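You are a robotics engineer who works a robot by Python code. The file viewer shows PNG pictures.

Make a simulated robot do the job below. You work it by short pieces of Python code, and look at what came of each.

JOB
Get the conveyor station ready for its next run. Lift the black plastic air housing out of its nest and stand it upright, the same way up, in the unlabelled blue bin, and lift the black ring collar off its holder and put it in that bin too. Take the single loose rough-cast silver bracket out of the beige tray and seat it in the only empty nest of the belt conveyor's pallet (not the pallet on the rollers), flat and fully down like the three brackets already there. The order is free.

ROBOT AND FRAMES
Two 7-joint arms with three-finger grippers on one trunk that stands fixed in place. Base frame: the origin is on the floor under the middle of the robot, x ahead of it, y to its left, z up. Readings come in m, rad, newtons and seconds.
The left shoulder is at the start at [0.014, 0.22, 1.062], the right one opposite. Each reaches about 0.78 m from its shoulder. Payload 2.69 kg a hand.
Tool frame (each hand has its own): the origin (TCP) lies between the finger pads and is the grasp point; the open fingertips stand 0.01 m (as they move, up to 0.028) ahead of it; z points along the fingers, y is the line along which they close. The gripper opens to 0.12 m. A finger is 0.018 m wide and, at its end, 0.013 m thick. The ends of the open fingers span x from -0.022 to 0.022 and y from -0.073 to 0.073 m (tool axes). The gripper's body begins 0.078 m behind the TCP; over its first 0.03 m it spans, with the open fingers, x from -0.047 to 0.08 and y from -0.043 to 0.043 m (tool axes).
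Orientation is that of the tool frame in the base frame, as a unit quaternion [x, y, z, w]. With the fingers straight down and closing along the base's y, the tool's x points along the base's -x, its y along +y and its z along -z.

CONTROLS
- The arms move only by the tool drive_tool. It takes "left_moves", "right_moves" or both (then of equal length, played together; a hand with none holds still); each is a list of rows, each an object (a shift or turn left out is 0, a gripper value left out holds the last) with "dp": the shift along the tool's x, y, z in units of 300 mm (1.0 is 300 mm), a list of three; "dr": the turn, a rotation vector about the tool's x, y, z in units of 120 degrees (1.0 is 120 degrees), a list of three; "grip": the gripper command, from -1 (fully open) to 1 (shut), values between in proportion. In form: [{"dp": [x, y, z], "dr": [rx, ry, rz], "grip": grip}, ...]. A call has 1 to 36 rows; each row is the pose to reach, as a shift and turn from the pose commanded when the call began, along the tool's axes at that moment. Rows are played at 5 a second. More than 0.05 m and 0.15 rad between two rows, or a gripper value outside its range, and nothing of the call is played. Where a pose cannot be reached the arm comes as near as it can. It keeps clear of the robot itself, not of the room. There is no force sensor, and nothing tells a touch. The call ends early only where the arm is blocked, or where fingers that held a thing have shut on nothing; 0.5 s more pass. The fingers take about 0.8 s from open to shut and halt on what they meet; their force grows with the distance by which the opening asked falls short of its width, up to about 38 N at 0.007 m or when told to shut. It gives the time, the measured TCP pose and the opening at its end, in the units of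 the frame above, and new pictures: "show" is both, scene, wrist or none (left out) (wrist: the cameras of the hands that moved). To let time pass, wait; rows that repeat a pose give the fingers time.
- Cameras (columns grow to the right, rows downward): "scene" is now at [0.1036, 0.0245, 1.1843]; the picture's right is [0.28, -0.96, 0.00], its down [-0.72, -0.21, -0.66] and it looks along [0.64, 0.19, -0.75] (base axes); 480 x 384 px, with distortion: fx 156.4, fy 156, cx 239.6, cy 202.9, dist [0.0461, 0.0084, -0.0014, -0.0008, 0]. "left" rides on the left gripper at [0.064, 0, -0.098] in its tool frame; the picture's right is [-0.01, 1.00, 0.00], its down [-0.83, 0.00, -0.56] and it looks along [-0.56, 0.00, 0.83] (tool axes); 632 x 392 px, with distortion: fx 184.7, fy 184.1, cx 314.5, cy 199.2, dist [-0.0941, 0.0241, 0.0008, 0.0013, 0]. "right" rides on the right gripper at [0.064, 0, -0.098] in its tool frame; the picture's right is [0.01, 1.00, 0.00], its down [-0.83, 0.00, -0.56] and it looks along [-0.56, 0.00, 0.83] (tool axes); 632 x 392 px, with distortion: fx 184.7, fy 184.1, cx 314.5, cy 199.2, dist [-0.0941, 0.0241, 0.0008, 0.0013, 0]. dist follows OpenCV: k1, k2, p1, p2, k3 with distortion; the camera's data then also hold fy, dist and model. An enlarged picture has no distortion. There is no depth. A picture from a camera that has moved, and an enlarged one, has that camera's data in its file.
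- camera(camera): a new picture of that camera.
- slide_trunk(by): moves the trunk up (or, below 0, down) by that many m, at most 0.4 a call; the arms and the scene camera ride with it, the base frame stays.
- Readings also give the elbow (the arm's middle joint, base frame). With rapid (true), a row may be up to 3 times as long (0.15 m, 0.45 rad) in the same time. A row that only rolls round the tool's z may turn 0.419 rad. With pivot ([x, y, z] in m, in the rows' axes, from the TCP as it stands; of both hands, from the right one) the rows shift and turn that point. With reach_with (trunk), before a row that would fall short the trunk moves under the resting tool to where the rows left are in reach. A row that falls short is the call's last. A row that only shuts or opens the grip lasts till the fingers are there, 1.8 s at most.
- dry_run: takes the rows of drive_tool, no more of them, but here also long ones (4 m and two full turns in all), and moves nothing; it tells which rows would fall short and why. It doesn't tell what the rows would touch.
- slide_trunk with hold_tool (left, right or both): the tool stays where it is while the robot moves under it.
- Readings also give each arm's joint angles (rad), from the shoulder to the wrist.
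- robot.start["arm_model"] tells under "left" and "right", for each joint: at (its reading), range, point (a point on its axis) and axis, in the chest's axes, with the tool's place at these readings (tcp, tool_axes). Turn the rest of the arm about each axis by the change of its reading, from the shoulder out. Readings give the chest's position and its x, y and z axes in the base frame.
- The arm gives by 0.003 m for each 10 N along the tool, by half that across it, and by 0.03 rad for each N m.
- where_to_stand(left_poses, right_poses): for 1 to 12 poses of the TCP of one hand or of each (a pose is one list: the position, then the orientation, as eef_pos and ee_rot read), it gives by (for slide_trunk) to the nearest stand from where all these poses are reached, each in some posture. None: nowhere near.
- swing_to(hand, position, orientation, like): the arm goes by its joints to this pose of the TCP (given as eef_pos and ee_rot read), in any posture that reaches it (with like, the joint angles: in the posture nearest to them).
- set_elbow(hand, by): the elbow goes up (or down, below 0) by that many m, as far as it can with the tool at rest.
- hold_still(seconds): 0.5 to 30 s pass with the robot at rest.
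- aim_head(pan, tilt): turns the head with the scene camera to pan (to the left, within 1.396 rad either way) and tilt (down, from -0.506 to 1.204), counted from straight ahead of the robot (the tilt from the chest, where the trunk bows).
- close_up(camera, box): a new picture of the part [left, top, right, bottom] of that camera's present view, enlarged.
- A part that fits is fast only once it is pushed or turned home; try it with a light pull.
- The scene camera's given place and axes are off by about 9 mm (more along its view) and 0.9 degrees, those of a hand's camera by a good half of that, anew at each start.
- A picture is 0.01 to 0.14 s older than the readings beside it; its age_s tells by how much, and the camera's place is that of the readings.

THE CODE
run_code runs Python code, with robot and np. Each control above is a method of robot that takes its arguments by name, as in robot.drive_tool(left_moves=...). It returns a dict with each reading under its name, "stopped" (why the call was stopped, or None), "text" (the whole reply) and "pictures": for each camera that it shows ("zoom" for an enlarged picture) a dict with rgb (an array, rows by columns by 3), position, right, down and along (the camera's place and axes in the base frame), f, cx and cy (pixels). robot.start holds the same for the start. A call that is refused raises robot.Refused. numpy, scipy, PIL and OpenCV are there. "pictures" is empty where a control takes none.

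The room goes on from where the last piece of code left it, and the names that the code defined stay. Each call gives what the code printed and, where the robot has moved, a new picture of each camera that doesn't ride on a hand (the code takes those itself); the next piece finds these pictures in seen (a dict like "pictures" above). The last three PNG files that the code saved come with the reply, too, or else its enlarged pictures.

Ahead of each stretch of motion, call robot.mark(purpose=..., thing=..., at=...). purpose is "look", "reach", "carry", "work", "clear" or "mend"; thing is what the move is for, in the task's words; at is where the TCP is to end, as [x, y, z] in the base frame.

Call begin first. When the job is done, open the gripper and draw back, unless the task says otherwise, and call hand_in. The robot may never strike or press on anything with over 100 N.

Request:
begin()

```text
The code runs in /workdir/runs/start0.
time_s: 0.0
left_eef_pos: [0.3451, 0.2843, 1.1697]
left_ee_rot: [-0.001, 1.0, 0.0, 0.001]
left_opening: 0.1203
left_joint angles: [2.958, 0.679, 0.869, 1.37, -0.782, -1.922, 0.51]
left_elbow: [0.1211, 0.3863, 1.2818]
right_eef_pos: [0.281, -0.0208, 1.1667]
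right_ee_rot: [0.001, 1.0, 0.0, 0.0]
right_opening: 0.12
right_joint angles: [2.845, 0.194, 1.29, 1.395, -0.538, -1.754, 1.141]
right_elbow: [0.1586, -0.251, 1.3174]
trunk travel left (down, up): [-0.424, 0.014]
chest position: [-0.0067, 0.0003, 1.0656]
chest axes: [[0.9803, -0.0004, -0.1976], [0.0004, 1.0, 0.0], [0.1976, -0.0001, 0.9803]]
head pan, tilt: [0.286, 0.845]
at 0 s; pictures: scene
```

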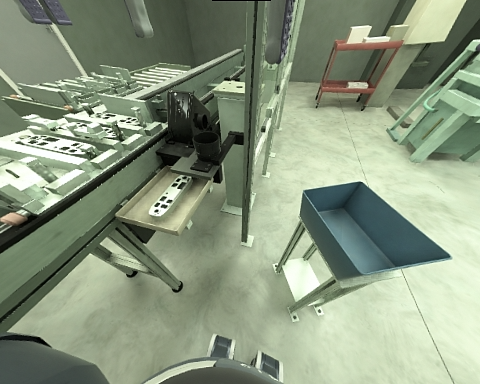

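```python
from PIL import Image
import cv2, json
s=robot.start
print(s.keys())
print(s['arm_model'])
print(s['text'])
def save(p,name,scale=1):
    im=Image.fromarray(p['rgb'])
    if scale!=1: im=im.resize((int(im.width*scale),int(im.height*scale)),Image.LANCZOS)
    im.save(name)
def info(p):
    print({k:v for k,v in p.items() if k!='rgb'}, p['rgb'].shape)
r=robot.camera(camera='scene'); P0=r['pictures']['scene']; info(P0); save(P0,'s0.png',2.5)
r=robot.camera(camera='left'); L0=r['pictures']['left']; info(L0); save(L0,'l0.png',2)
r=robot.camera(camera='right'); R0=r['pictures']['right']; info(R0); save(R0,'r0.png',2)
```

```text
dict_keys(['stopped', 'text', 'time_s', 'left_eef_pos', 'left_ee_rot', 'left_opening', 'left_joint angles', 'left_elbow', 'right_eef_pos', 'right_ee_rot', 'right_opening', 'right_joint angles', 'right_elbow', 'trunk travel left (down, up)', 'chest position', 'chest axes', 'head pan, tilt', 'pictures', 'arm_model'])
{'left': {'at': [2.95816, 0.67911, 0.869, 1.36939, -0.78173, -1.92091, 0.50911], 'range': [[-1.15192, 2.96706], [-0.40143, 2.56563], [-2.56563, 2.56563], [0.03491, 2.51327], [-2.86234, 2.86234], [-2.00713, 2.00713], [-3.00197, 3.00197]], 'point': [[0.02, 0.1542, 0.0], [0.02, 0.2202, 0.0], [0.0324, 0.2751, 0.0668], [0.0818, 0.3863, 0.2328], [0.1449, 0.3678, 0.295], [0.2795, 0.2843, 0.3864], [0.2904, 0.2843, 0.3325]], 'axis': [[0.0, -1.0, 0.0], [-0.9832, 0.0, 0.1824], [-0.1419, -0.628, -0.7651], [0.6769, 0.5024, -0.5379], [-0.736, 0.4566, -0.4997], [-0.4766, -0.8738, -0.0965], [-0.1991, 0.0003, 0.98]], 'slides': [False, False, False, False, False, False, False], 'tcp': [0.3234, 0.2842, 0.1704], 'tool_axes': [[-0.98, -0.0013, -0.1991], [-0.0012, 1.0, -0.0006], [0.1991, -0.0003, -0.98]]}, 'right': {'at': [2.84558, 0.19426, 1.2891, 1.39434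, -0.53791, -1.75336, 1.14197], 'range': [[-1.15192, 2.96706], [-0.40143, 2.56563], [-2.56563, 2.56563], [0.03491, 2.51327], [-2.86234, 2.86234], [-2.00713, 2.00713], [-3.00197, 3.00197]], 'point': [[0.02, -0.1542, 0.0], [0.02, -0.2202, 0.0], [0.045, -0.2371, 0.082], [0.1124, -0.2498, 0.276], [0.1502, -0.1829, 0.324], [0.217, -0.0195, 0.3715], [0.2279, -0.0195, 0.3176]], 'axis': [[0.0, -1.0, 0.0], [0.9565, 0.0, -0.2917], [0.2862, -0.1931, 0.9385], [-0.9032, 0.2727, 0.3315], [0.3652, 0.894, 0.2596], [0.8912, -0.4164, 0.1801], [0.1983, 0.0005, -0.9801]], 'slides': [False, False, False, False, False, False, False], 'tcp': [0.2607, -0.0194, 0.1555], 'tool_axes': [[-0.9801, 0.0006, -0.1983], [0.0005, 1.0, 0.0006], [0.1983, 0.0005, -0.9801]]}}
time_s: 0.0
left_eef_pos: [0.3451, 0.2843, 1.1697]
left_ee_rot: [-0.001, 1.0, 0.0, 0.001]
left_opening: 0.1203
left_joint angles: [2.958, 0.679, 0.869, 1.37, -0.782, -1.922, 0.51]
left_elbow: [0.1211, 0.3863, 1.2818]
right_eef_pos: [0.281, -0.0208, 1.1667]
right_ee_rot: [0.001, 1.0, 0.0, 0.0]
right_opening: 0.12
right_joint angles: [2.845, 0.194, 1.29, 1.395, -0.538, -1.754, 1.141]
right_elbow: [0.1586, -0.251, 1.3174]
trunk travel left (down, up): [-0.424, 0.014]
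chest position: [-0.0067, 0.0003, 1.0656]
chest axes: [[0.9803, -0.0004, -0.1976], [0.0004, 1.0, 0.0], [0.1976, -0.0001, 0.9803]]
head pan, tilt: [0.286, 0.845]
{'position': array([0.1036, 0.0245, 1.1843]), 'right': array([ 0.2827, -0.9592,  0.    ]), 'down': array([-0.7177, -0.2115, -0.6634]), 'along': array([ 0.6364,  0.1875, -0.7482]), 'f': 156.4, 'cx': 239.6, 'cy': 202.9, 'fy': 156.0, 'dist': array([ 0.0461,  0.0084, -0.0014, -0.0008,  0.    ]), 'model': 'radial', 'age_s': 0.109} (384, 480, 3)
{'position': array([0.2798, 0.2858, 1.2676]), 'right': array([ 0.0044,  1.    , -0.0012]), 'down': array([ 0.8299, -0.003 ,  0.558 ]), 'along': array([ 0.5579, -0.0035, -0.8299]), 'f': 184.7, 'cx': 314.5, 'cy': 199.2, 'fy': 184.1, 'dist': array([-0.0941,  0.0241,  0.0008,  0.0013,  0.    ]), 'model': 'radial', 'age_s': 0.114} (392, 632, 3)
{'position': array([ 0.2173, -0.0203,  1.2659]), 'right': array([-0.0036,  1.    ,  0.0013]), 'down': array([0.8303, 0.0023, 0.5572]), 'along': array([ 0.5572,  0.0031, -0.8303]), 'f': 184.7, 'cx': 314.5, 'cy': 199.2, 'fy': 184.1, 'dist': array([-0.0941,  0.0241,  0.0008,  0.0013,  0.    ]), 'model': 'radial', 'age_s': 0.114} (392, 632, 3)
at 0 s; pictures: s0.png, l0.png, r0.png
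```

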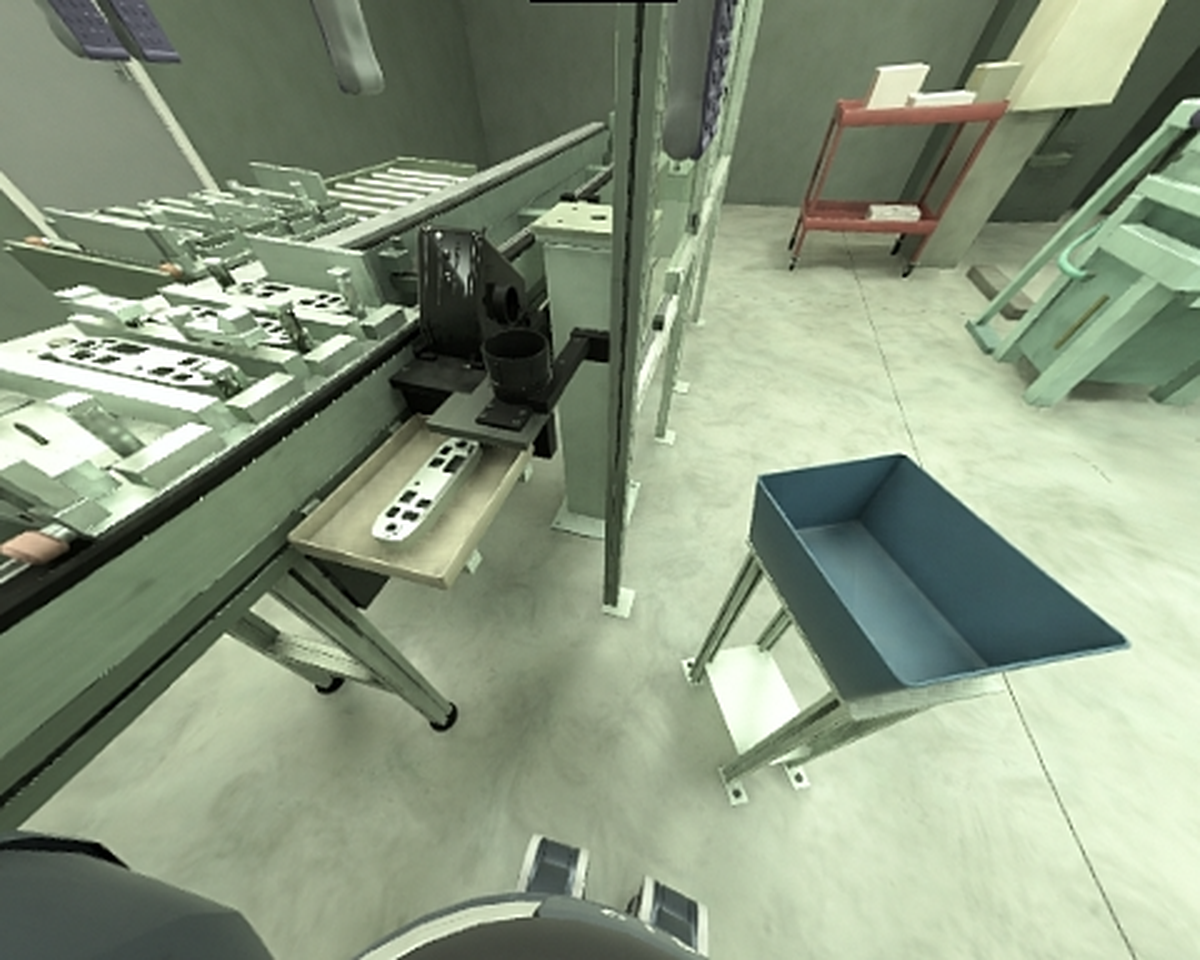

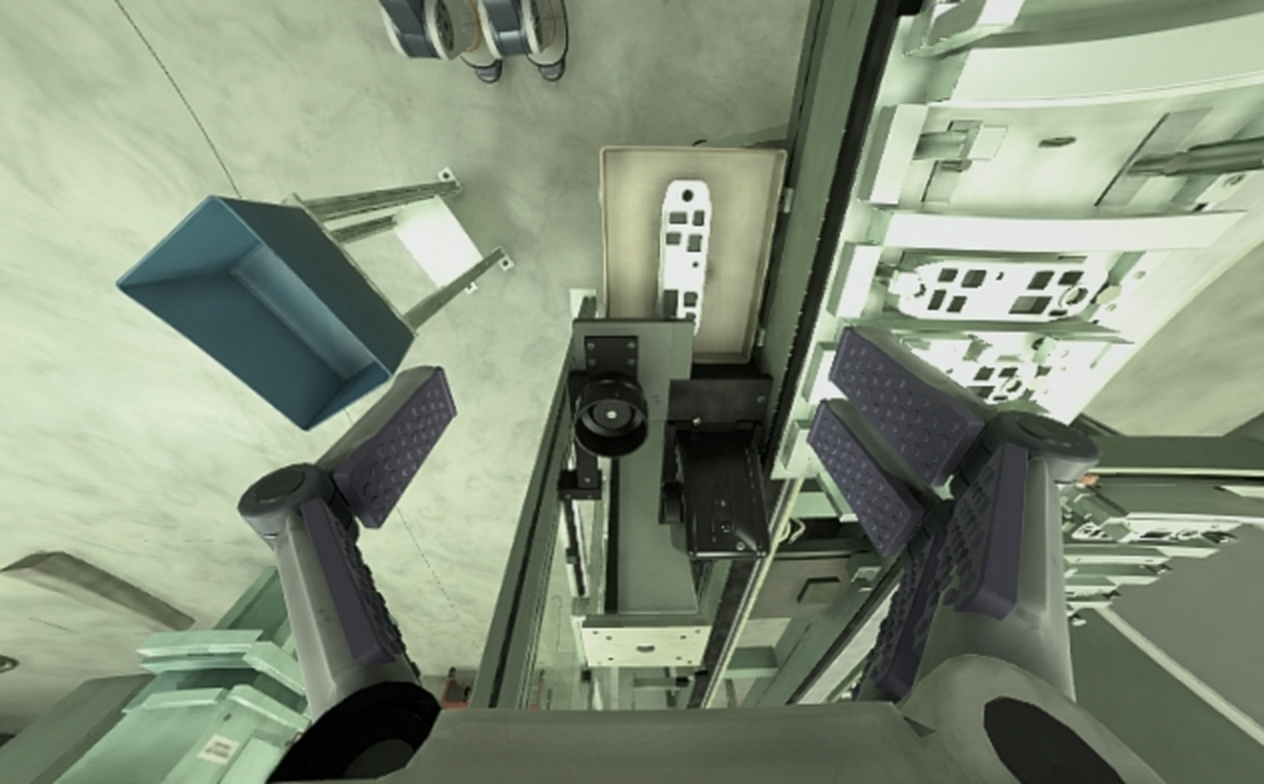

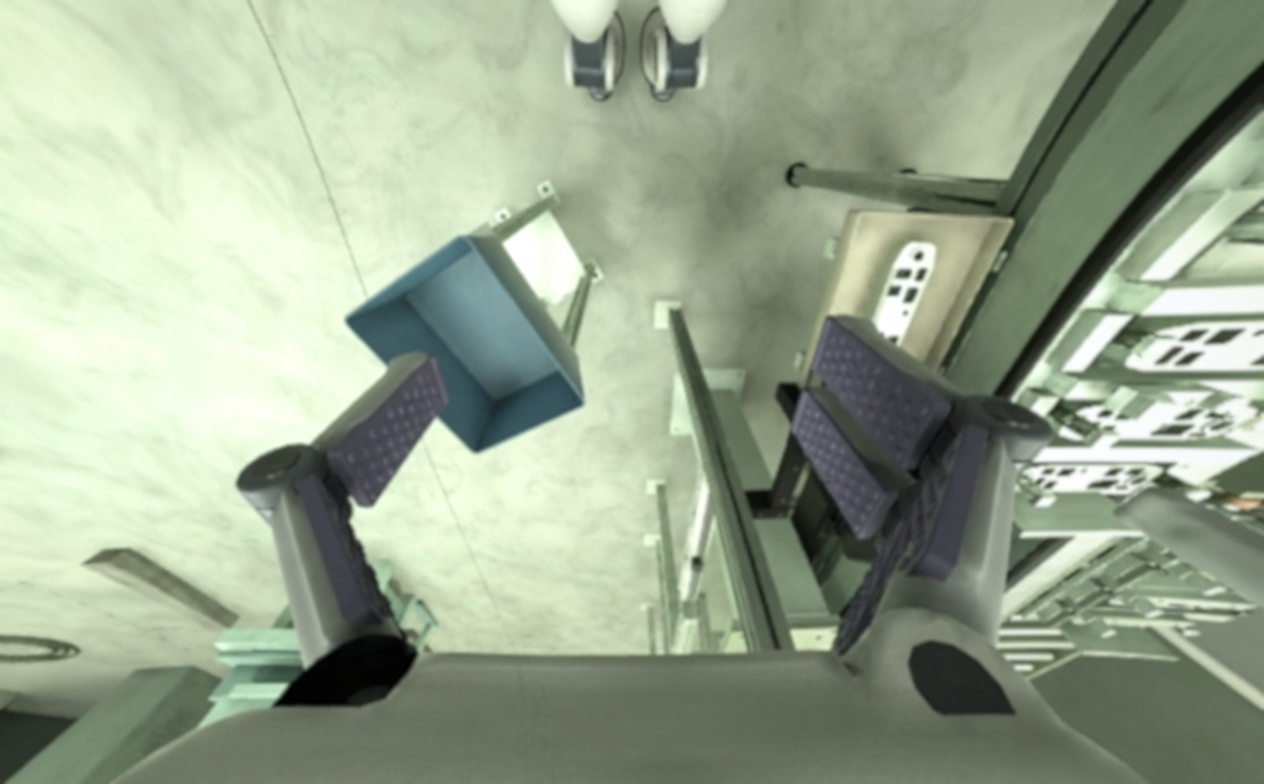

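```python
def zoom(cam,box,name=None):
    r=robot.close_up(camera=cam,box=box); p=r['pictures']['zoom']
    if name: save(p,name)
    return p
Z1=zoom('scene',[140,70,250,190],'z1.png'); info(Z1)
Z2=zoom('left',[270,150,410,300],'z2.png'); info(Z2)
Z3=zoom('left',[390,30,632,230],'z3.png'); info(Z3)
```

```text
{'position': array([0.1036, 0.0245, 1.1843]), 'right': array([ 0.2827, -0.9592,  0.    ]), 'down': array([-0.7177, -0.2115, -0.6634]), 'along': array([ 0.6364,  0.1875, -0.7482]), 'f': 518.9, 'cx': 384.4, 'cy': 425.7, 'age_s': 0.109} (384, 480, 3)
{'position': array([0.2798, 0.2858, 1.2676]), 'right': array([ 0.0044,  1.    , -0.0012]), 'down': array([ 0.8299, -0.003 ,  0.558 ]), 'along': array([ 0.5579, -0.0035, -0.8299]), 'f': 458.3, 'cx': 248.9, 'cy': 126.3, 'age_s': 0.114} (389, 632, 3)
{'position': array([0.2798, 0.2858, 1.2676]), 'right': array([ 0.0044,  1.    , -0.0012]), 'down': array([ 0.8299, -0.003 ,  0.558 ]), 'along': array([ 0.5579, -0.0035, -0.8299]), 'f': 327.5, 'cx': -46.5, 'cy': 330.1, 'age_s': 0.114} (389, 632, 3)
at 0 s; pictures: z1.png, z2.png, z3.png
```

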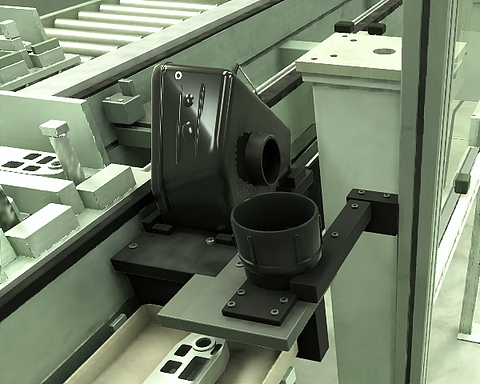

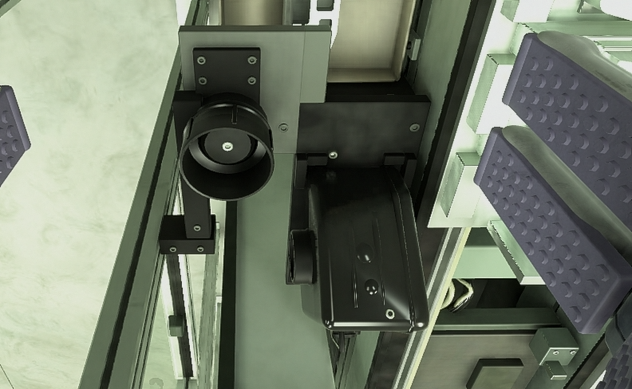

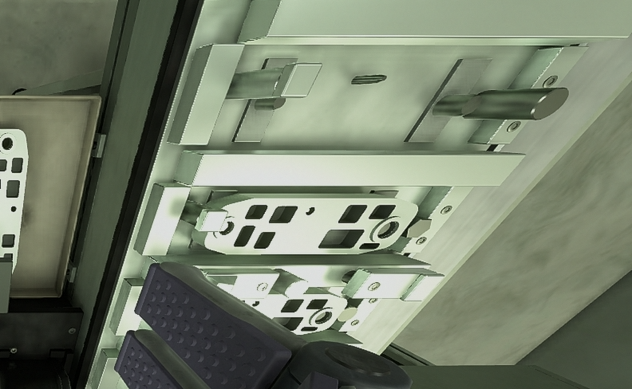

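```python
def zoom(cam,box,name=None,scale=2):
    r=robot.close_up(camera=cam,box=box); p=r['pictures']['zoom']
    if name: save(p,name,scale)
    return p
def ray(p,u,v):
    fx=p['f']; fy=p.get('fy',fx)
    K=np.array([[fx,0,p['cx']],[0,fy,p['cy']],[0,0,1.]])
    if p.get('dist') is not None:
        x,y=cv2.undistortPointsIter(np.array([[[u,v]]],float),K,np.array(p['dist'],float),None,None,(cv2.TERM_CRITERIA_COUNT|cv2.TERM_CRITERIA_EPS,100,1e-9))[0,0]
    else: x,y=(u-p['cx'])/fx,(v-p['cy'])/fy
    d=x*np.array(p['right'])+y*np.array(p['down'])+np.array(p['along'])
    return np.array(p['position'],float),d/np.linalg.norm(d)
def onz(p,u,v,z):
    o,d=ray(p,u,v); return o+d*(z-o[2])/d[2]
def tri(*obs):
    A=np.zeros((3,3));b=np.zeros(3);rs=[]
    for p,u,v in obs:
        o,d=ray(p,u,v); M=np.eye(3)-np.outer(d,d); A+=M;b+=M@o; rs.append((o,M))
    x=np.linalg.solve(A,b)
    return np.round(x,4),[round(float(np.linalg.norm(M@(x-o))),4) for o,M in rs]
def proj(p,X):
    X=np.atleast_2d(np.array(X,float))-p['position']
    c=np.stack([X@p['right'],X@p['down'],X@p['along']],1)
    fx=p['f']; fy=p.get('fy',fx)
    K=np.array([[fx,0,p['cx']],[0,fy,p['cy']],[0,0,1.]])
    d=np.array(p['dist'],float) if p.get('dist') is not None else np.zeros(5)
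    return cv2.projectPoints(c,np.zeros(3),np.zeros(3),K,d)[0][:,0]
Z4=zoom('left',[420,40,632,130],'z4.png'); info(Z4)
Z5=zoom('left',[290,70,400,190],'z5.png'); info(Z5)
Z6=zoom('scene',[0,90,170,240],'z6.png',2.5); info(Z6)
```

```text
{'position': array([0.2798, 0.2858, 1.2676]), 'right': array([ 0.0044,  1.    , -0.0012]), 'down': array([ 0.8299, -0.003 ,  0.558 ]), 'along': array([ 0.5579, -0.0035, -0.8299]), 'f': 529.9, 'cx': -315.2, 'cy': 549.1, 'age_s': 0.114} (389, 632, 3)
{'position': array([0.2798, 0.2858, 1.2676]), 'right': array([ 0.0044,  1.    , -0.0012]), 'down': array([ 0.8299, -0.003 ,  0.558 ]), 'along': array([ 0.5579, -0.0035, -0.8299]), 'f': 558.5, 'cx': 217.7, 'cy': 417.3, 'age_s': 0.114} (389, 632, 3)
{'position': array([0.1036, 0.0245, 1.1843]), 'right': array([ 0.2827, -0.9592,  0.    ]), 'down': array([-0.7177, -0.2115, -0.6634]), 'along': array([ 0.6364,  0.1875, -0.7482]), 'f': 412.0, 'cx': 609.7, 'cy': 286.9, 'age_s': 0.109} (384, 480, 3)
at 0 s; pictures: z4.png, z5.png, z6.png
```

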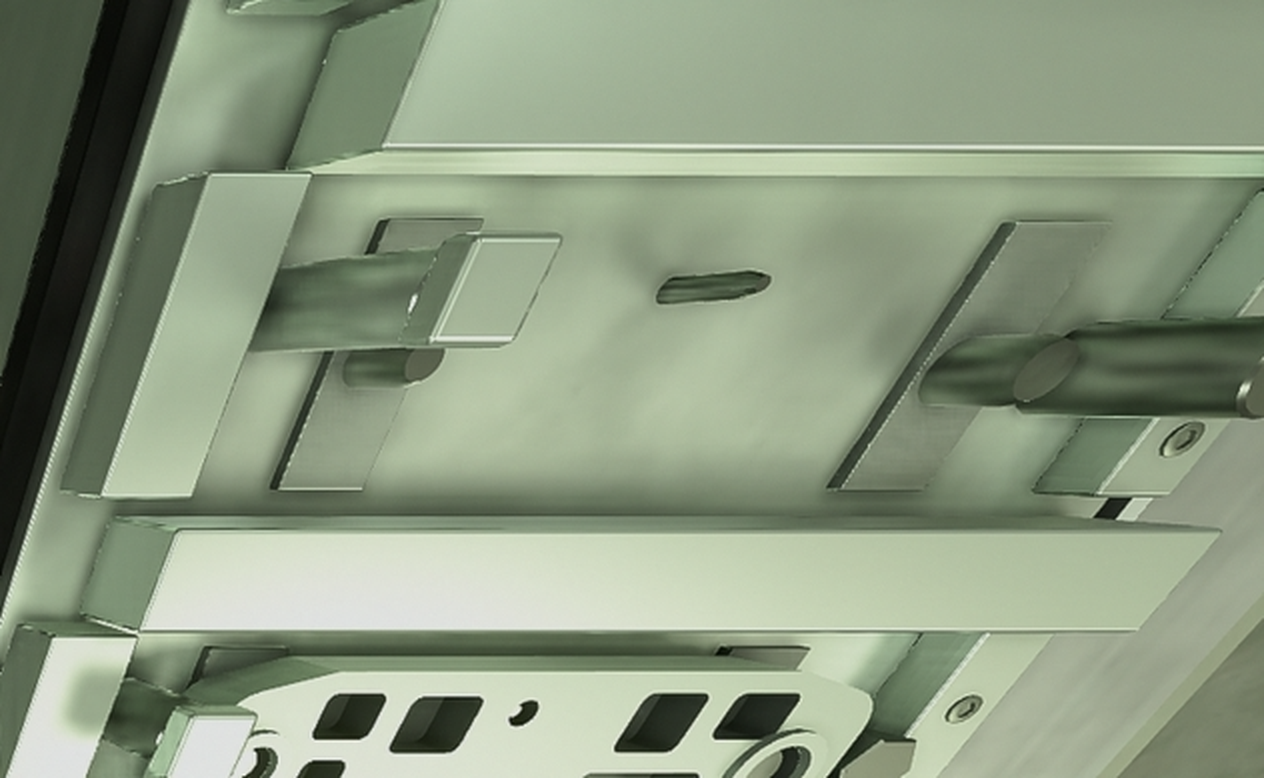

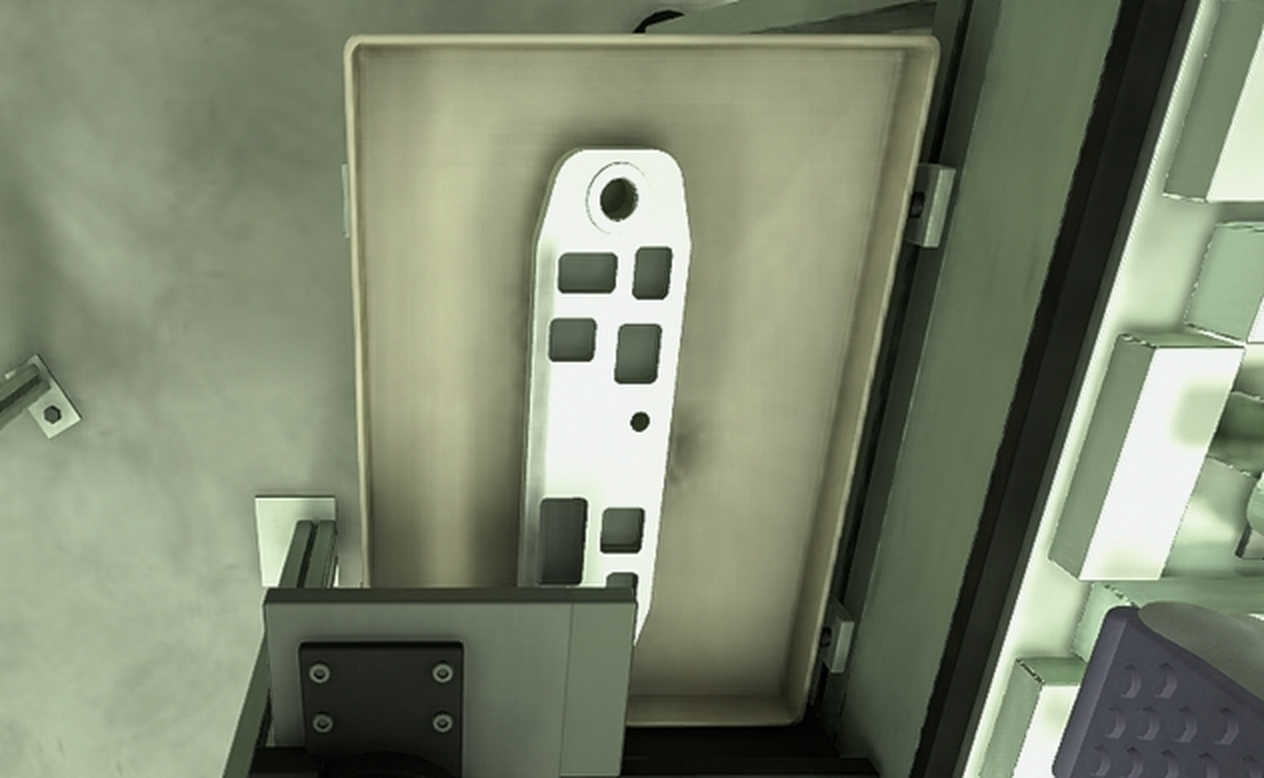

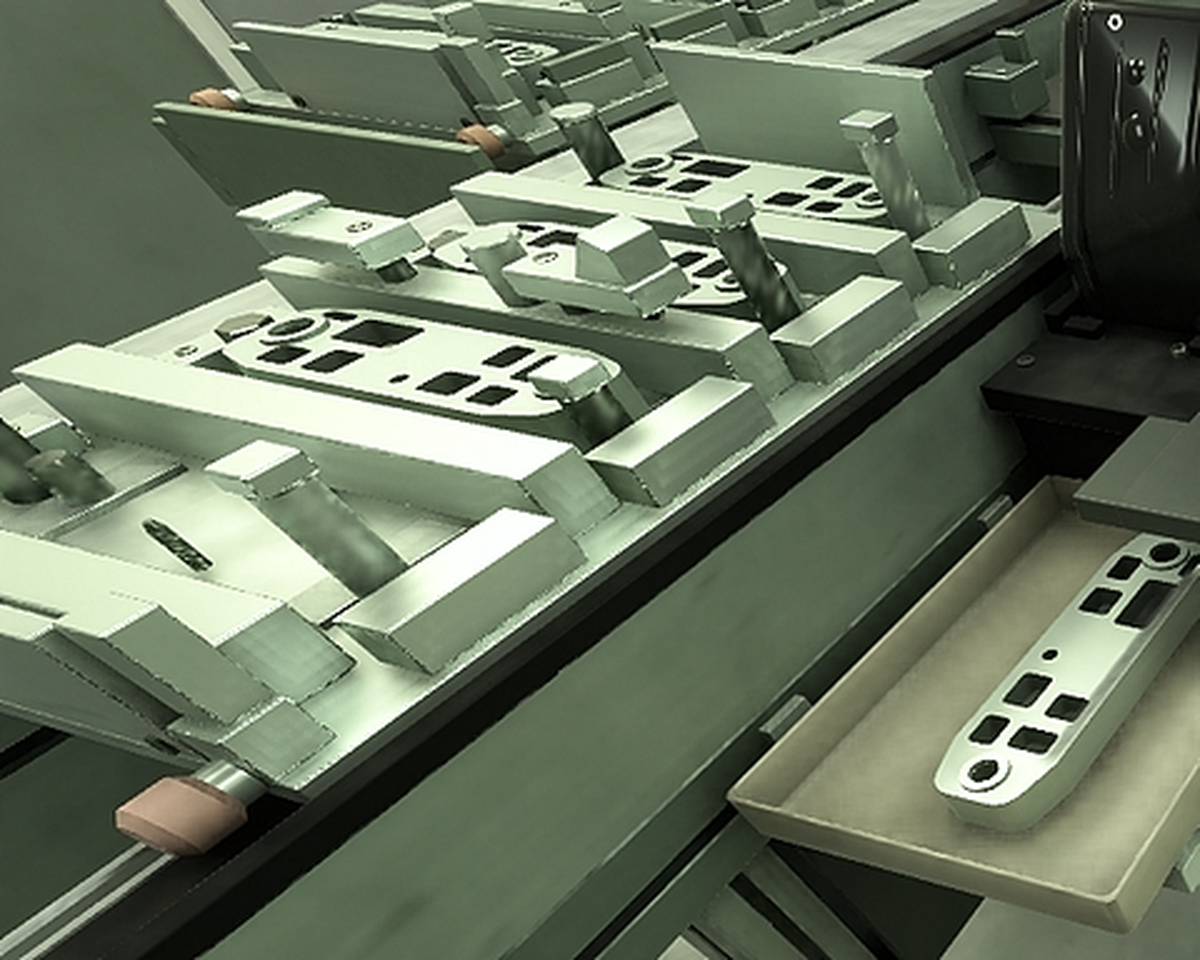

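```python
def U(p,u,v,s): return (p,(u+.5)/s-.5,(v+.5)/s-.5)
print('holeA',tri(U(Z5,619,199,2),U(Z6,984,771,2.5)))
print('small',tri(U(Z5,640,421,2),U(Z6,1049,654,2.5)))
print('tray c1',tri(U(Z5,349,40,2),U(Z6,1118,900,2.5)))
print('tray c2',tri(U(Z5,936,40,2),U(Z6,731,797,2.5)))
print('plate corner',tri(U(Z5,635,603,2),U(Z6,1075,496,2.5)))
print('thin pin tip',tri(U(Z4,766,280,2),U(Z6,147,523,2.5)))
print('thin pin base',tri(U(Z4,665,291,2),U(Z6,205,564,2.5)))
print('big pin top',tri(U(Z4,1046,368,2),U(Z6,47,459,2.5)))
print('post cap',tri(U(Z4,500,288,2),U(Z6,252,459,2.5)))
print('div corner near',tri(U(Z4,177,532,2),U(Z6,521,480,2.5)))
print('div corner near2',tri(U(Z4,139,630,2),U(Z6,575,445,2.5)))
print('div corner far',tri(U(Z4,1221,532,2),U(Z6,12,370,2.5)))
print('small hole 2',tri(U(Z4,523,712,2),U(Z6,399,378,2.5)))
print('housing ring',tri((Z1,178,75),(Z2,390,314)))
print('collar top c',tri((Z1,274,213),(Z2,227,165)))
print('screw',tri((Z1,210,241),(Z2,333,155)))
Z7=zoom('scene',[155,80,230,180],'z7.png',2.5); info(Z7)
Z8=zoom('left',[275,175,395,290],'z8.png',2); info(Z8)
Z9=zoom('scene',[290,170,460,300],'z9.png',2.5); info(Z9)
```

```text
holeA (array([0.3157, 0.3487, 0.8131]), [0.0023, 0.0023])
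small (array([0.3914, 0.3639, 0.8126]), [0.0018, 0.0018])
tray c1 (array([0.2709, 0.254 , 0.8129]), [0.0042, 0.0042])
tray c2 (array([0.2705, 0.4495, 0.8131]), [0.0026, 0.0026])
plate corner (array([0.4413, 0.3572, 0.8763]), [0.002, 0.002])
thin pin tip (array([0.2606, 0.631 , 0.9352]), [0.0014, 0.0014])
thin pin base (array([0.2613, 0.6275, 0.9148]), [0.0012, 0.0012])
big pin top (array([0.2784, 0.7148, 0.9366]), [0.0008, 0.0008])
post cap (array([0.2655, 0.5261, 0.9814]), [0.0026, 0.0026])
div corner near (array([0.3157, 0.5024, 0.9429]), [0.0026, 0.0026])
div corner near2 (array([0.3402, 0.5018, 0.9433]), [0.0025, 0.0025])
div corner far (array([0.3143, 0.7821, 0.9462]), [0.0002, 0.0002])
small hole 2 (array([0.363 , 0.628 , 0.9404]), [0.0013, 0.0013])
housing ring (array([0.6479, 0.4093, 1.022 ]), [0.0008, 0.0008])
collar top c (array([0.5387, 0.2642, 0.9457]), [0.0007, 0.0007])
screw (array([0.5786, 0.3736, 0.8789]), [0.0002, 0.0002])
{'position': array([0.1036, 0.0245, 1.1843]), 'right': array([ 0.2827, -0.9592,  0.    ]), 'down': array([-0.7177, -0.2115, -0.6634]), 'along': array([ 0.6364,  0.1875, -0.7482]), 'f': 621.2, 'cx': 423.6, 'cy': 473.5, 'age_s': 0.109} (384, 480, 3)
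{'position': array([0.2798, 0.2858, 1.2676]), 'right': array([ 0.0044,  1.    , -0.0012]), 'down': array([ 0.8299, -0.003 ,  0.558 ]), 'along': array([ 0.5579, -0.0035, -0.8299]), 'f': 603.4, 'cx': 246.1, 'cy': 80.7, 'age_s': 0.114} (389, 632, 3)
{'position': array([0.1036, 0.0245, 1.1843]), 'right': array([ 0.2827, -0.9592,  0.    ]), 'down': array([-0.7177, -0.2115, -0.6634]), 'along': array([ 0.6364,  0.1875, -0.7482]), 'f': 468.5, 'cx': -134.7, 'cy': 98.0, 'age_s': 0.109} (384, 480, 3)
at 0 s; pictures: z7.png, z8.png, z9.png
```

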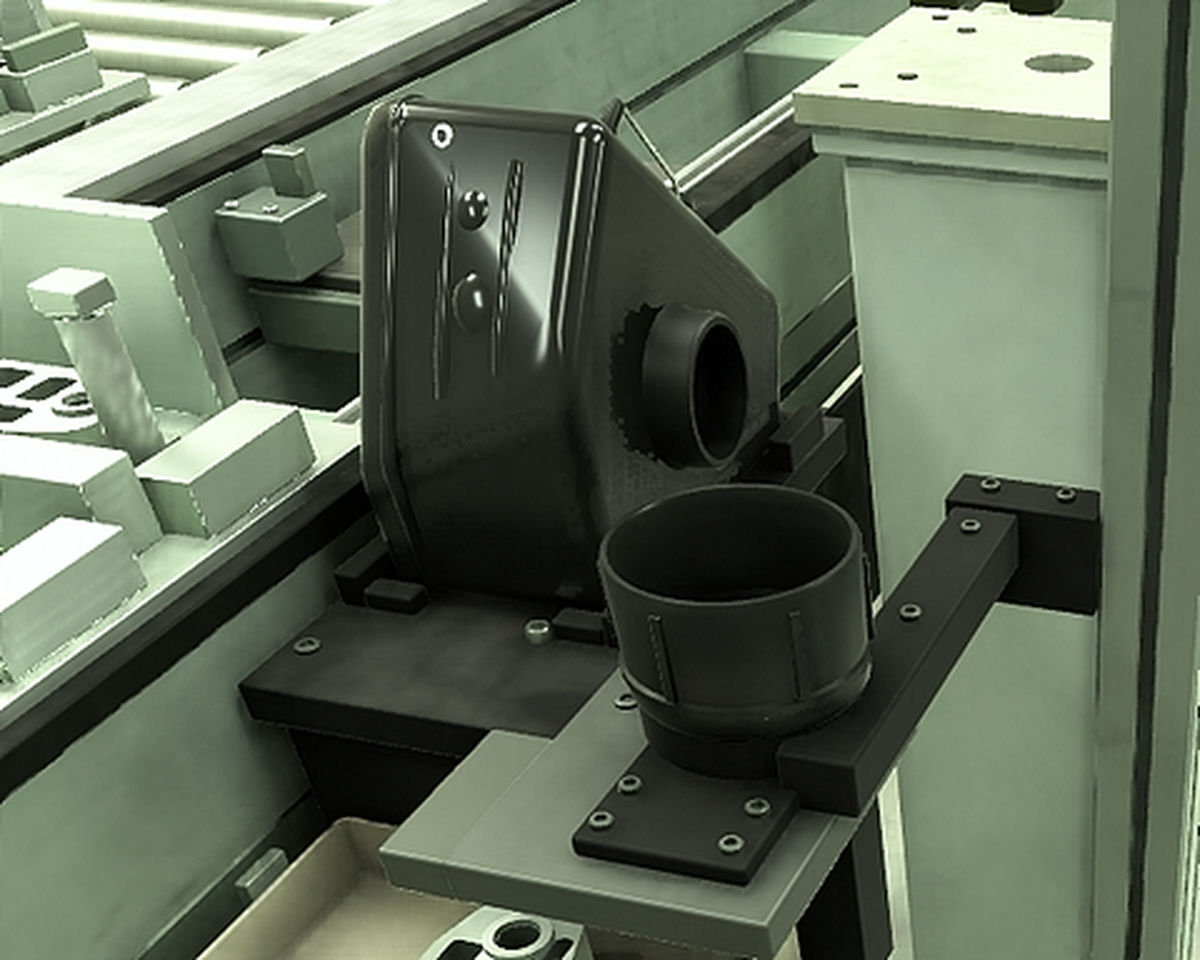

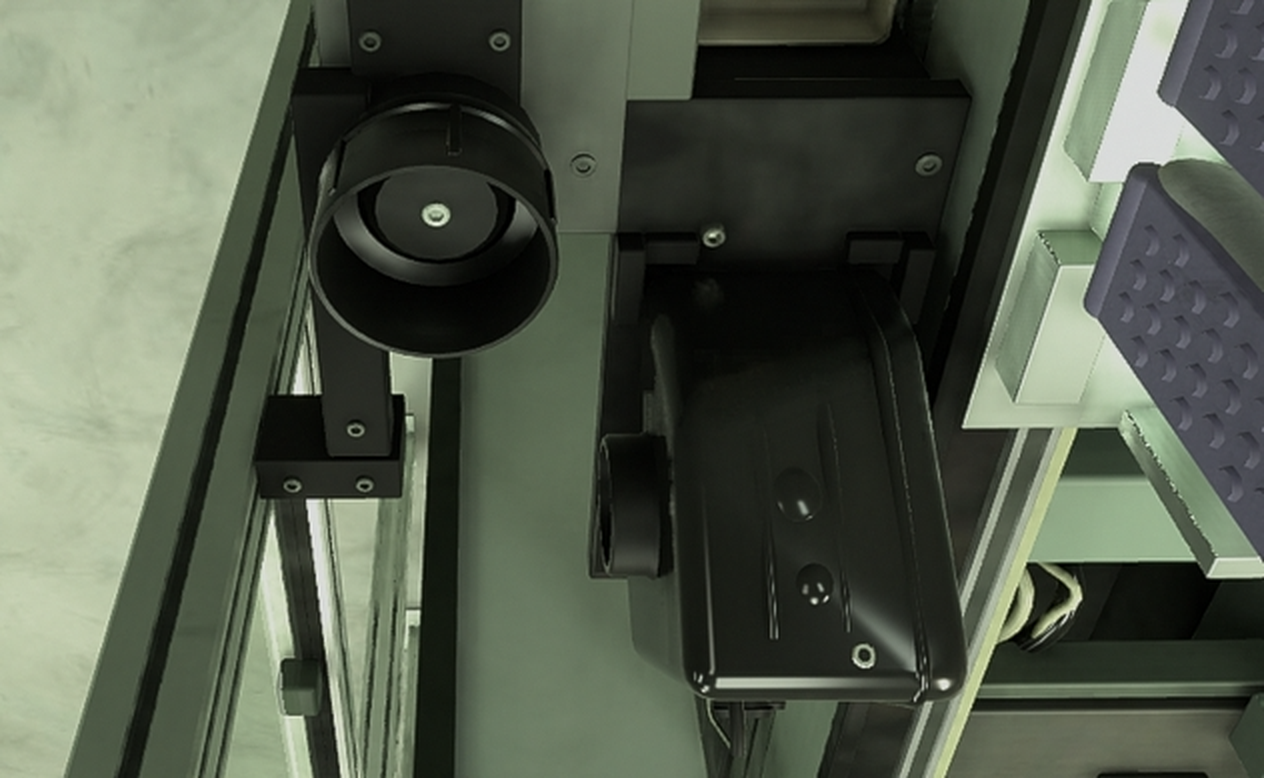

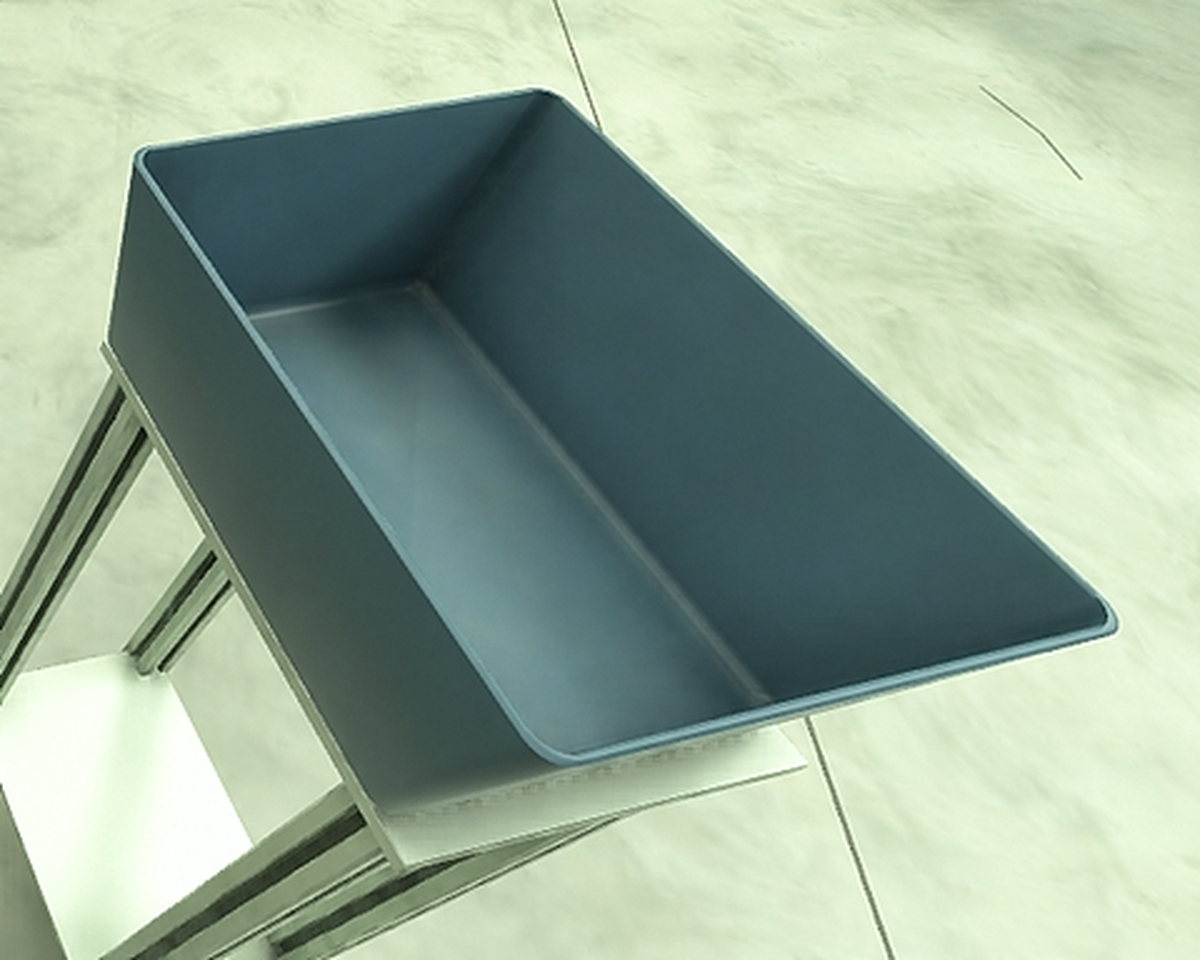

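```python
Z10=zoom('left',[50,85,220,225],'z10.png',2); info(Z10)
Z11=zoom('right',[165,105,305,235],'z11.png',2); info(Z11)
Z12=zoom('right',[310,130,470,330],'z12.png',2); info(Z12)
```

```text
{'position': array([0.2798, 0.2858, 1.2676]), 'right': array([ 0.0044,  1.    , -0.0012]), 'down': array([ 0.8299, -0.003 ,  0.558 ]), 'along': array([ 0.5579, -0.0035, -0.8299]), 'f': 465.3, 'cx': 804.7, 'cy': 318.9, 'age_s': 0.114} (389, 632, 3)
{'position': array([ 0.2173, -0.0203,  1.2659]), 'right': array([-0.0036,  1.    ,  0.0013]), 'down': array([0.8303, 0.0023, 0.5572]), 'along': array([ 0.5572,  0.0031, -0.8303]), 'f': 511.2, 'cx': 553.7, 'cy': 283.7, 'age_s': 0.114} (389, 632, 3)
{'position': array([ 0.2173, -0.0203,  1.2659]), 'right': array([-0.0036,  1.    ,  0.0013]), 'down': array([0.8303, 0.0023, 0.5572]), 'along': array([ 0.5572,  0.0031, -0.8303]), 'f': 331.1, 'cx': 168.8, 'cy': 133.6, 'age_s': 0.114} (389, 632, 3)
at 0 s; pictures: z10.png, z11.png, z12.png
```

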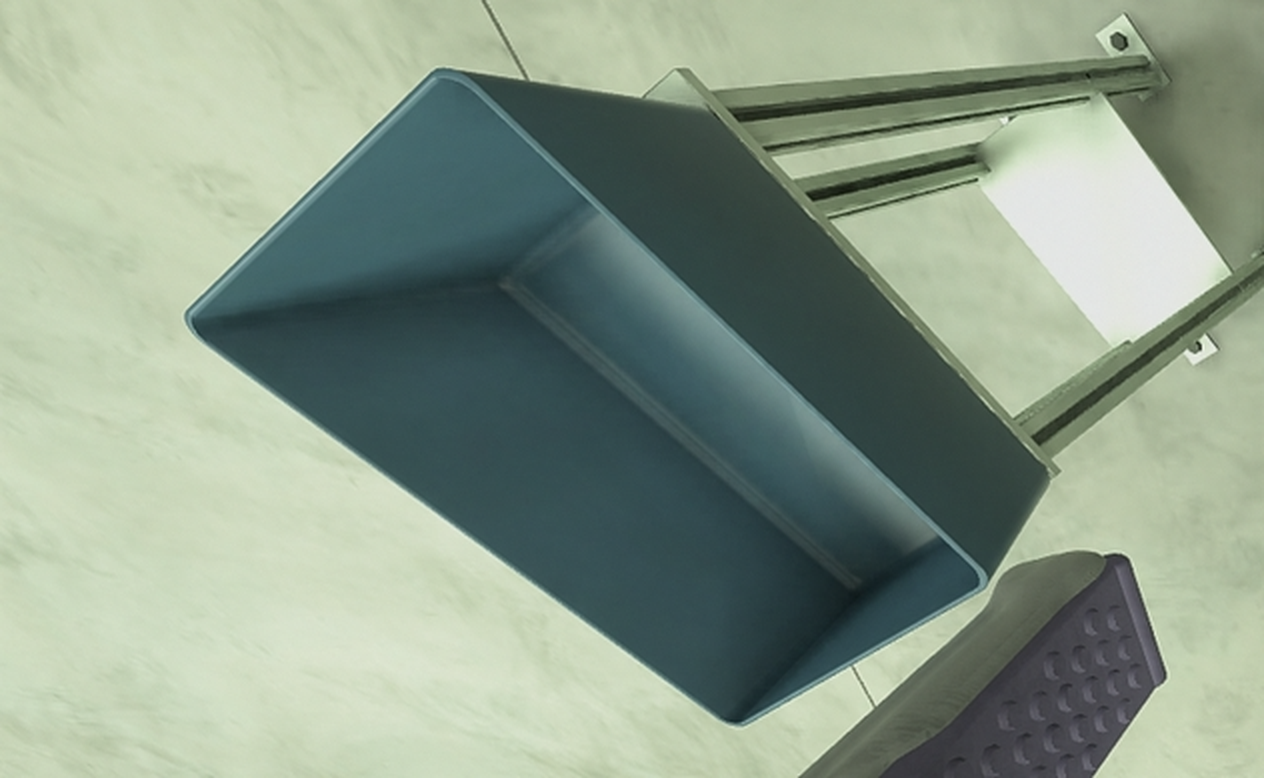

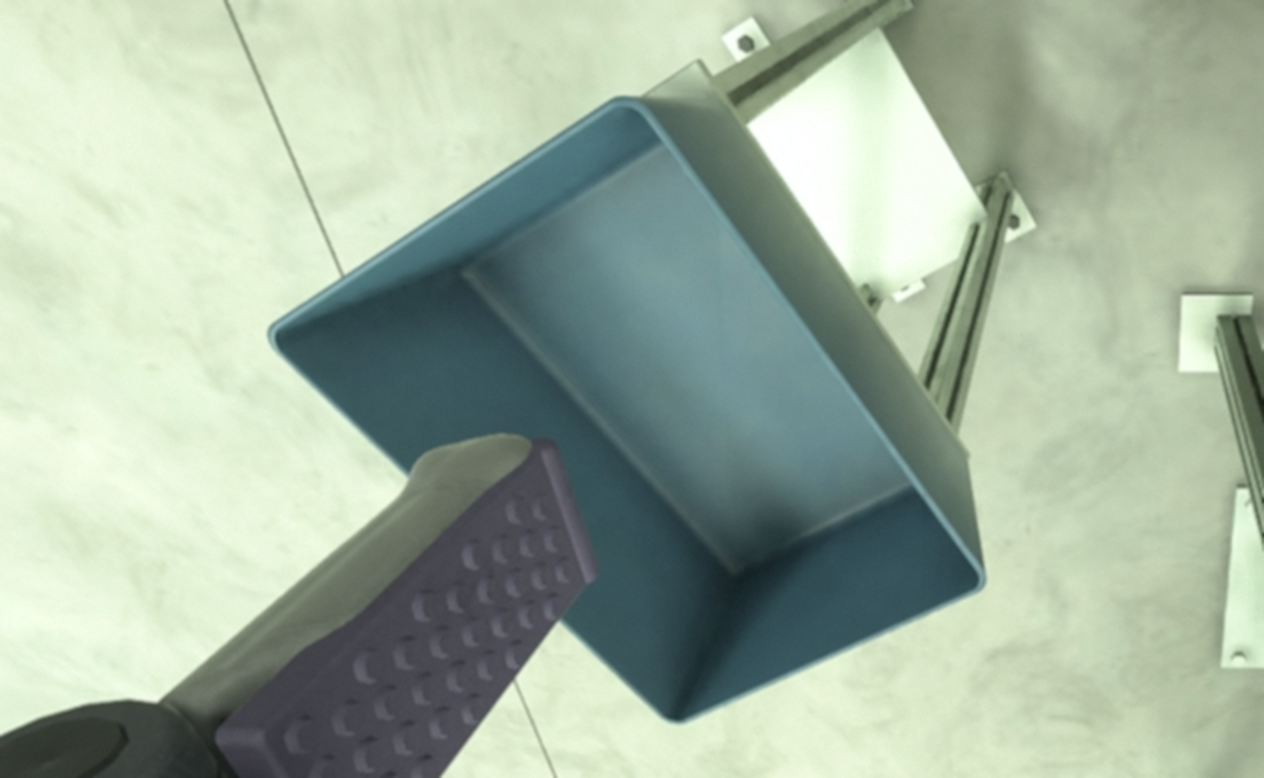

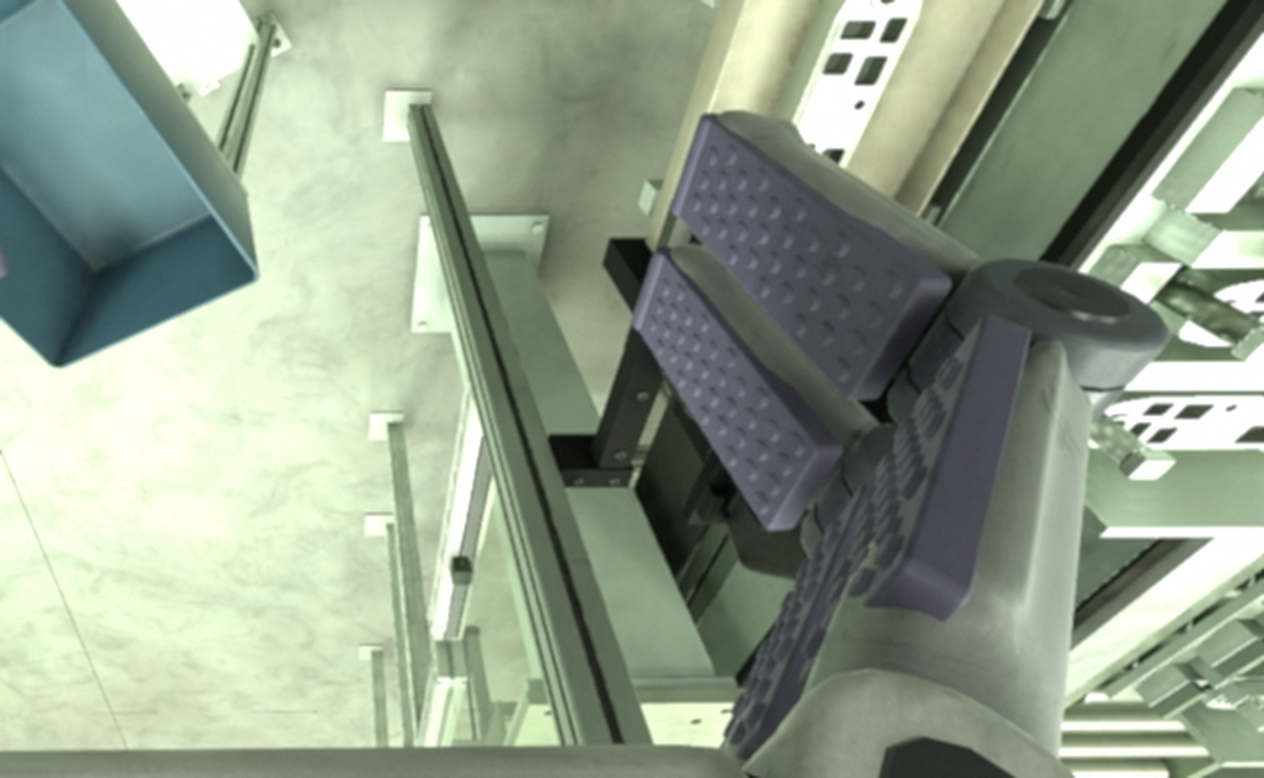

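```python
print('bin rim near-left', tri(U(Z10,445,72,2),U(Z11,630,100,2)), tri(U(Z10,445,72,2),U(Z11,630,100,2),U(Z9,555,760,2.5)))
print('bin rim near-right',tri(U(Z10,188,320,2),U(Z11,271,334,2)),tri(U(Z10,188,320,2),U(Z11,271,334,2),U(Z9,1114,625,2.5)))
print('bin rim far-right',tri(U(Z10,737,724,2),U(Z11,676,721,2)),tri(U(Z10,737,724,2),U(Z11,676,721,2),U(Z9,548,89,2.5)))
print('bin rim far-left',tri(U(Z10,985,582,2),U(Z11,984,581,2)),tri(U(Z10,985,582,2),U(Z11,984,581,2),U(Z9,140,152,2.5)))
print('bin floor near-right',tri(U(Z10,503,285,2),U(Z11,466,270,2)))
print('bin floor far-right',tri(U(Z10,857,586,2),U(Z11,735,571,2)),tri(U(Z10,857,586,2),U(Z11,735,571,2),U(Z9,421,285,2.5)))
print('stand corner',tri(U(Z10,680,69,2),U(Z11,698,61,2)),tri(U(Z10,680,69,2),U(Z11,698,61,2),U(Z9,408,868,2.5)))
print('post foot corner',tri(U(Z5,256,496,2),U(Z11,1182,295,2)),onz(*U(Z5,256,496,2),0.005),onz(*U(Z11,1182,295,2),0.005))
print('post foot corner2',tri(U(Z5,335,496,2),U(Z11,1252,295,2)),onz(*U(Z5,335,496,2),0.005),onz(*U(Z11,1252,295,2),0.005))
print('post base',onz(*U(Z11,1218,316,2),0.005),onz(*U(Z11,1251,316,2),0.005),onz(*U(Z5,297,521,2),0.005),onz(*U(Z5,333,521,2),0.005))
print('screws', tri(U(Z8,292,485,2),U(Z7,1065,494,2.5)),tri(U(Z8,292,485,2),U(Z12,578,481,2)))
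print('screws', tri(U(Z8,364,485,2),U(Z7,990,484,2.5)),tri(U(Z8,364,485,2),U(Z12,615,481,2)))
print('screws', tri(U(Z8,355,429,2),U(Z7,969,525,2.5)),tri(U(Z8,355,429,2),U(Z12,621,455,2)))
print('screw plate', tri(U(Z8,369,41,2),U(Z7,757,805,2.5)),tri(U(Z8,499,41,2),U(Z7,629,783,2.5)),tri(U(Z8,582,164,2),U(Z7,624,701,2.5)),tri(U(Z8,928,164,2),U(Z7,306,645,2.5)))
print('housing top corners',tri(U(Z8,703,686,2),U(Z7,590,130,2.5)),tri(U(Z8,940,686,2),U(Z7,392,110,2.5)))
print('housing ring',tri(U(Z8,863,656,2),U(Z7,441,134,2.5)), 'bump',tri(U(Z8,815,583,2),U(Z7,473,209,2.5)),tri(U(Z8,798,494,2),U(Z7,471,302,2.5)))
print('port centre',tri(U(Z8,606,505,2),U(Z7,718,393,2.5)))
# post edges as vertical planes
for p,pts in [(Z8,[(62,777),(293,0),(200,777),(258,460)]),(Z12,[(565,745),(650,745)])]:
    for u,v in pts:
        o,d=ray(*U(p,u,v,2)); print(o[:2],np.degrees(np.arctan2(d[1],d[0])), [np.round(o+d*(x-o[0])/d[0],3) for x in (0.6,0.65)])
for u,v in [(1113,0),(1093,950)]:
    o,d=ray(*U(Z7,u,v,2.5)); print(o[:2],np.degrees(np.arctan2(d[1],d[0])),[np.round(o+d*(x-o[0])/d[0],3) for x in (0.6,0.65)])
```

```text
bin rim near-left (array([ 0.2973, -0.224 ,  0.7918]), [0.0019, 0.0019]) (array([ 0.2976, -0.2134,  0.803 ]), [0.0011, 0.0065, 0.0055])
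bin rim near-right (array([ 0.4017, -0.4227,  0.7946]), [0.0023, 0.0023]) (array([ 0.3987, -0.4039,  0.8068]), [0.0022, 0.0075, 0.0074])
bin rim far-right (array([ 0.6629, -0.2919,  0.7864]), [0.0055, 0.0055]) (array([ 0.6535, -0.2781,  0.799 ]), [0.0048, 0.0092, 0.0064])
bin rim far-left (array([ 0.5577, -0.0908,  0.782 ]), [0.0054, 0.0054]) (array([ 0.5517, -0.0833,  0.7947]), [0.0042, 0.0091, 0.0057])
bin floor near-right (array([ 0.4125, -0.3981,  0.6685]), [0.0041, 0.0041])
bin floor far-right (array([ 0.635 , -0.2878,  0.6568]), [0.0046, 0.0046]) (array([ 0.6249, -0.272 ,  0.6755]), [0.0037, 0.0097, 0.0073])
stand corner (array([ 0.3018, -0.2437,  0.6476]), [0.0024, 0.0024]) (array([ 0.3025, -0.23  ,  0.6677]), [0.0022, 0.0081, 0.0064])
post foot corner (array([ 0.6643,  0.077 , -0.0163]), [0.0075, 0.0075]) [0.66555324 0.07899589 0.005     ] [0.64919645 0.07625435 0.005     ]
post foot corner2 (array([ 0.6656,  0.1674, -0.0201]), [0.0077, 0.0077]) [0.66591371 0.16838345 0.005     ] [0.64891822 0.16445811 0.005     ]
post base [0.67638839 0.1233547  0.005     ] [0.67625685 0.16543039 0.005     ] [0.69439442 0.12327244 0.005     ] [0.69455963 0.16451994 0.005     ]
screws (array([0.6936, 0.1956, 0.9055]), [0.0008, 0.0008]) (array([0.7023, 0.193 , 0.8906]), [0.0062, 0.0062])
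screws (array([0.6942, 0.2272, 0.9051]), [0.0007, 0.0007]) (array([0.7023, 0.2257, 0.8906]), [0.0062, 0.0062])
screws (array([0.6613, 0.2252, 0.9034]), [0.0005, 0.0005]) (array([0.6695, 0.2236, 0.8886]), [0.0055, 0.0055])
screw plate (array([0.4838, 0.2398, 0.8887]), [0.0012, 0.0012]) (array([0.4843, 0.286 , 0.888 ]), [0.0011, 0.0011]) (array([0.5422, 0.3186, 0.8795]), [0.0004, 0.0004]) (array([0.5432, 0.4525, 0.8795]), [0.001, 0.001])
housing top corners (array([0.6575, 0.3557, 1.0257]), [0.0003, 0.0003]) (array([0.6618, 0.4371, 1.0242]), [0.0007, 0.0007])
housing ring (array([0.6465, 0.4085, 1.0227]), [0.0006, 0.0006]) bump (array([0.6326, 0.394 , 1.0046]), [0.0012, 0.0012]) (array([0.6134, 0.3905, 0.9818]), [0.0008, 0.0008])
port centre (array([0.6708, 0.33  , 0.9369]), [0.0001, 0.0001])
[0.2798 0.2858] -20.282490833050005 [array([0.6  , 0.167, 1.089]), array([0.65 , 0.149, 1.062])]
[0.2798 0.2858] -20.712290751097292 [array([0.6  , 0.165, 0.618]), array([0.65 , 0.146, 0.516])]
[0.2798 0.2858] -14.180024671809802 [array([0.6  , 0.205, 1.089]), array([0.65 , 0.192, 1.062])]
[0.2798 0.2858] -14.615829128643892 [array([0.6  , 0.202, 0.977]), array([0.65 , 0.189, 0.932])]
[ 0.2173 -0.0203] 16.74816536355136 [array([0.6  , 0.095, 1.124]), array([0.65 , 0.11 , 1.105])]
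[ 0.2173 -0.0203] 22.405623408128843 [array([0.6  , 0.137, 1.124]), array([0.65 , 0.158, 1.105])]
[0.1036 0.0245] 14.826475955763783 [array([0.6  , 0.156, 1.084]), array([0.65 , 0.169, 1.073])]
[0.1036 0.0245] 14.837314200746777 [array([0.6  , 0.156, 0.756]), array([0.65 , 0.169, 0.713])]
at 0 s; pictures: none, as the robot has not moved
```

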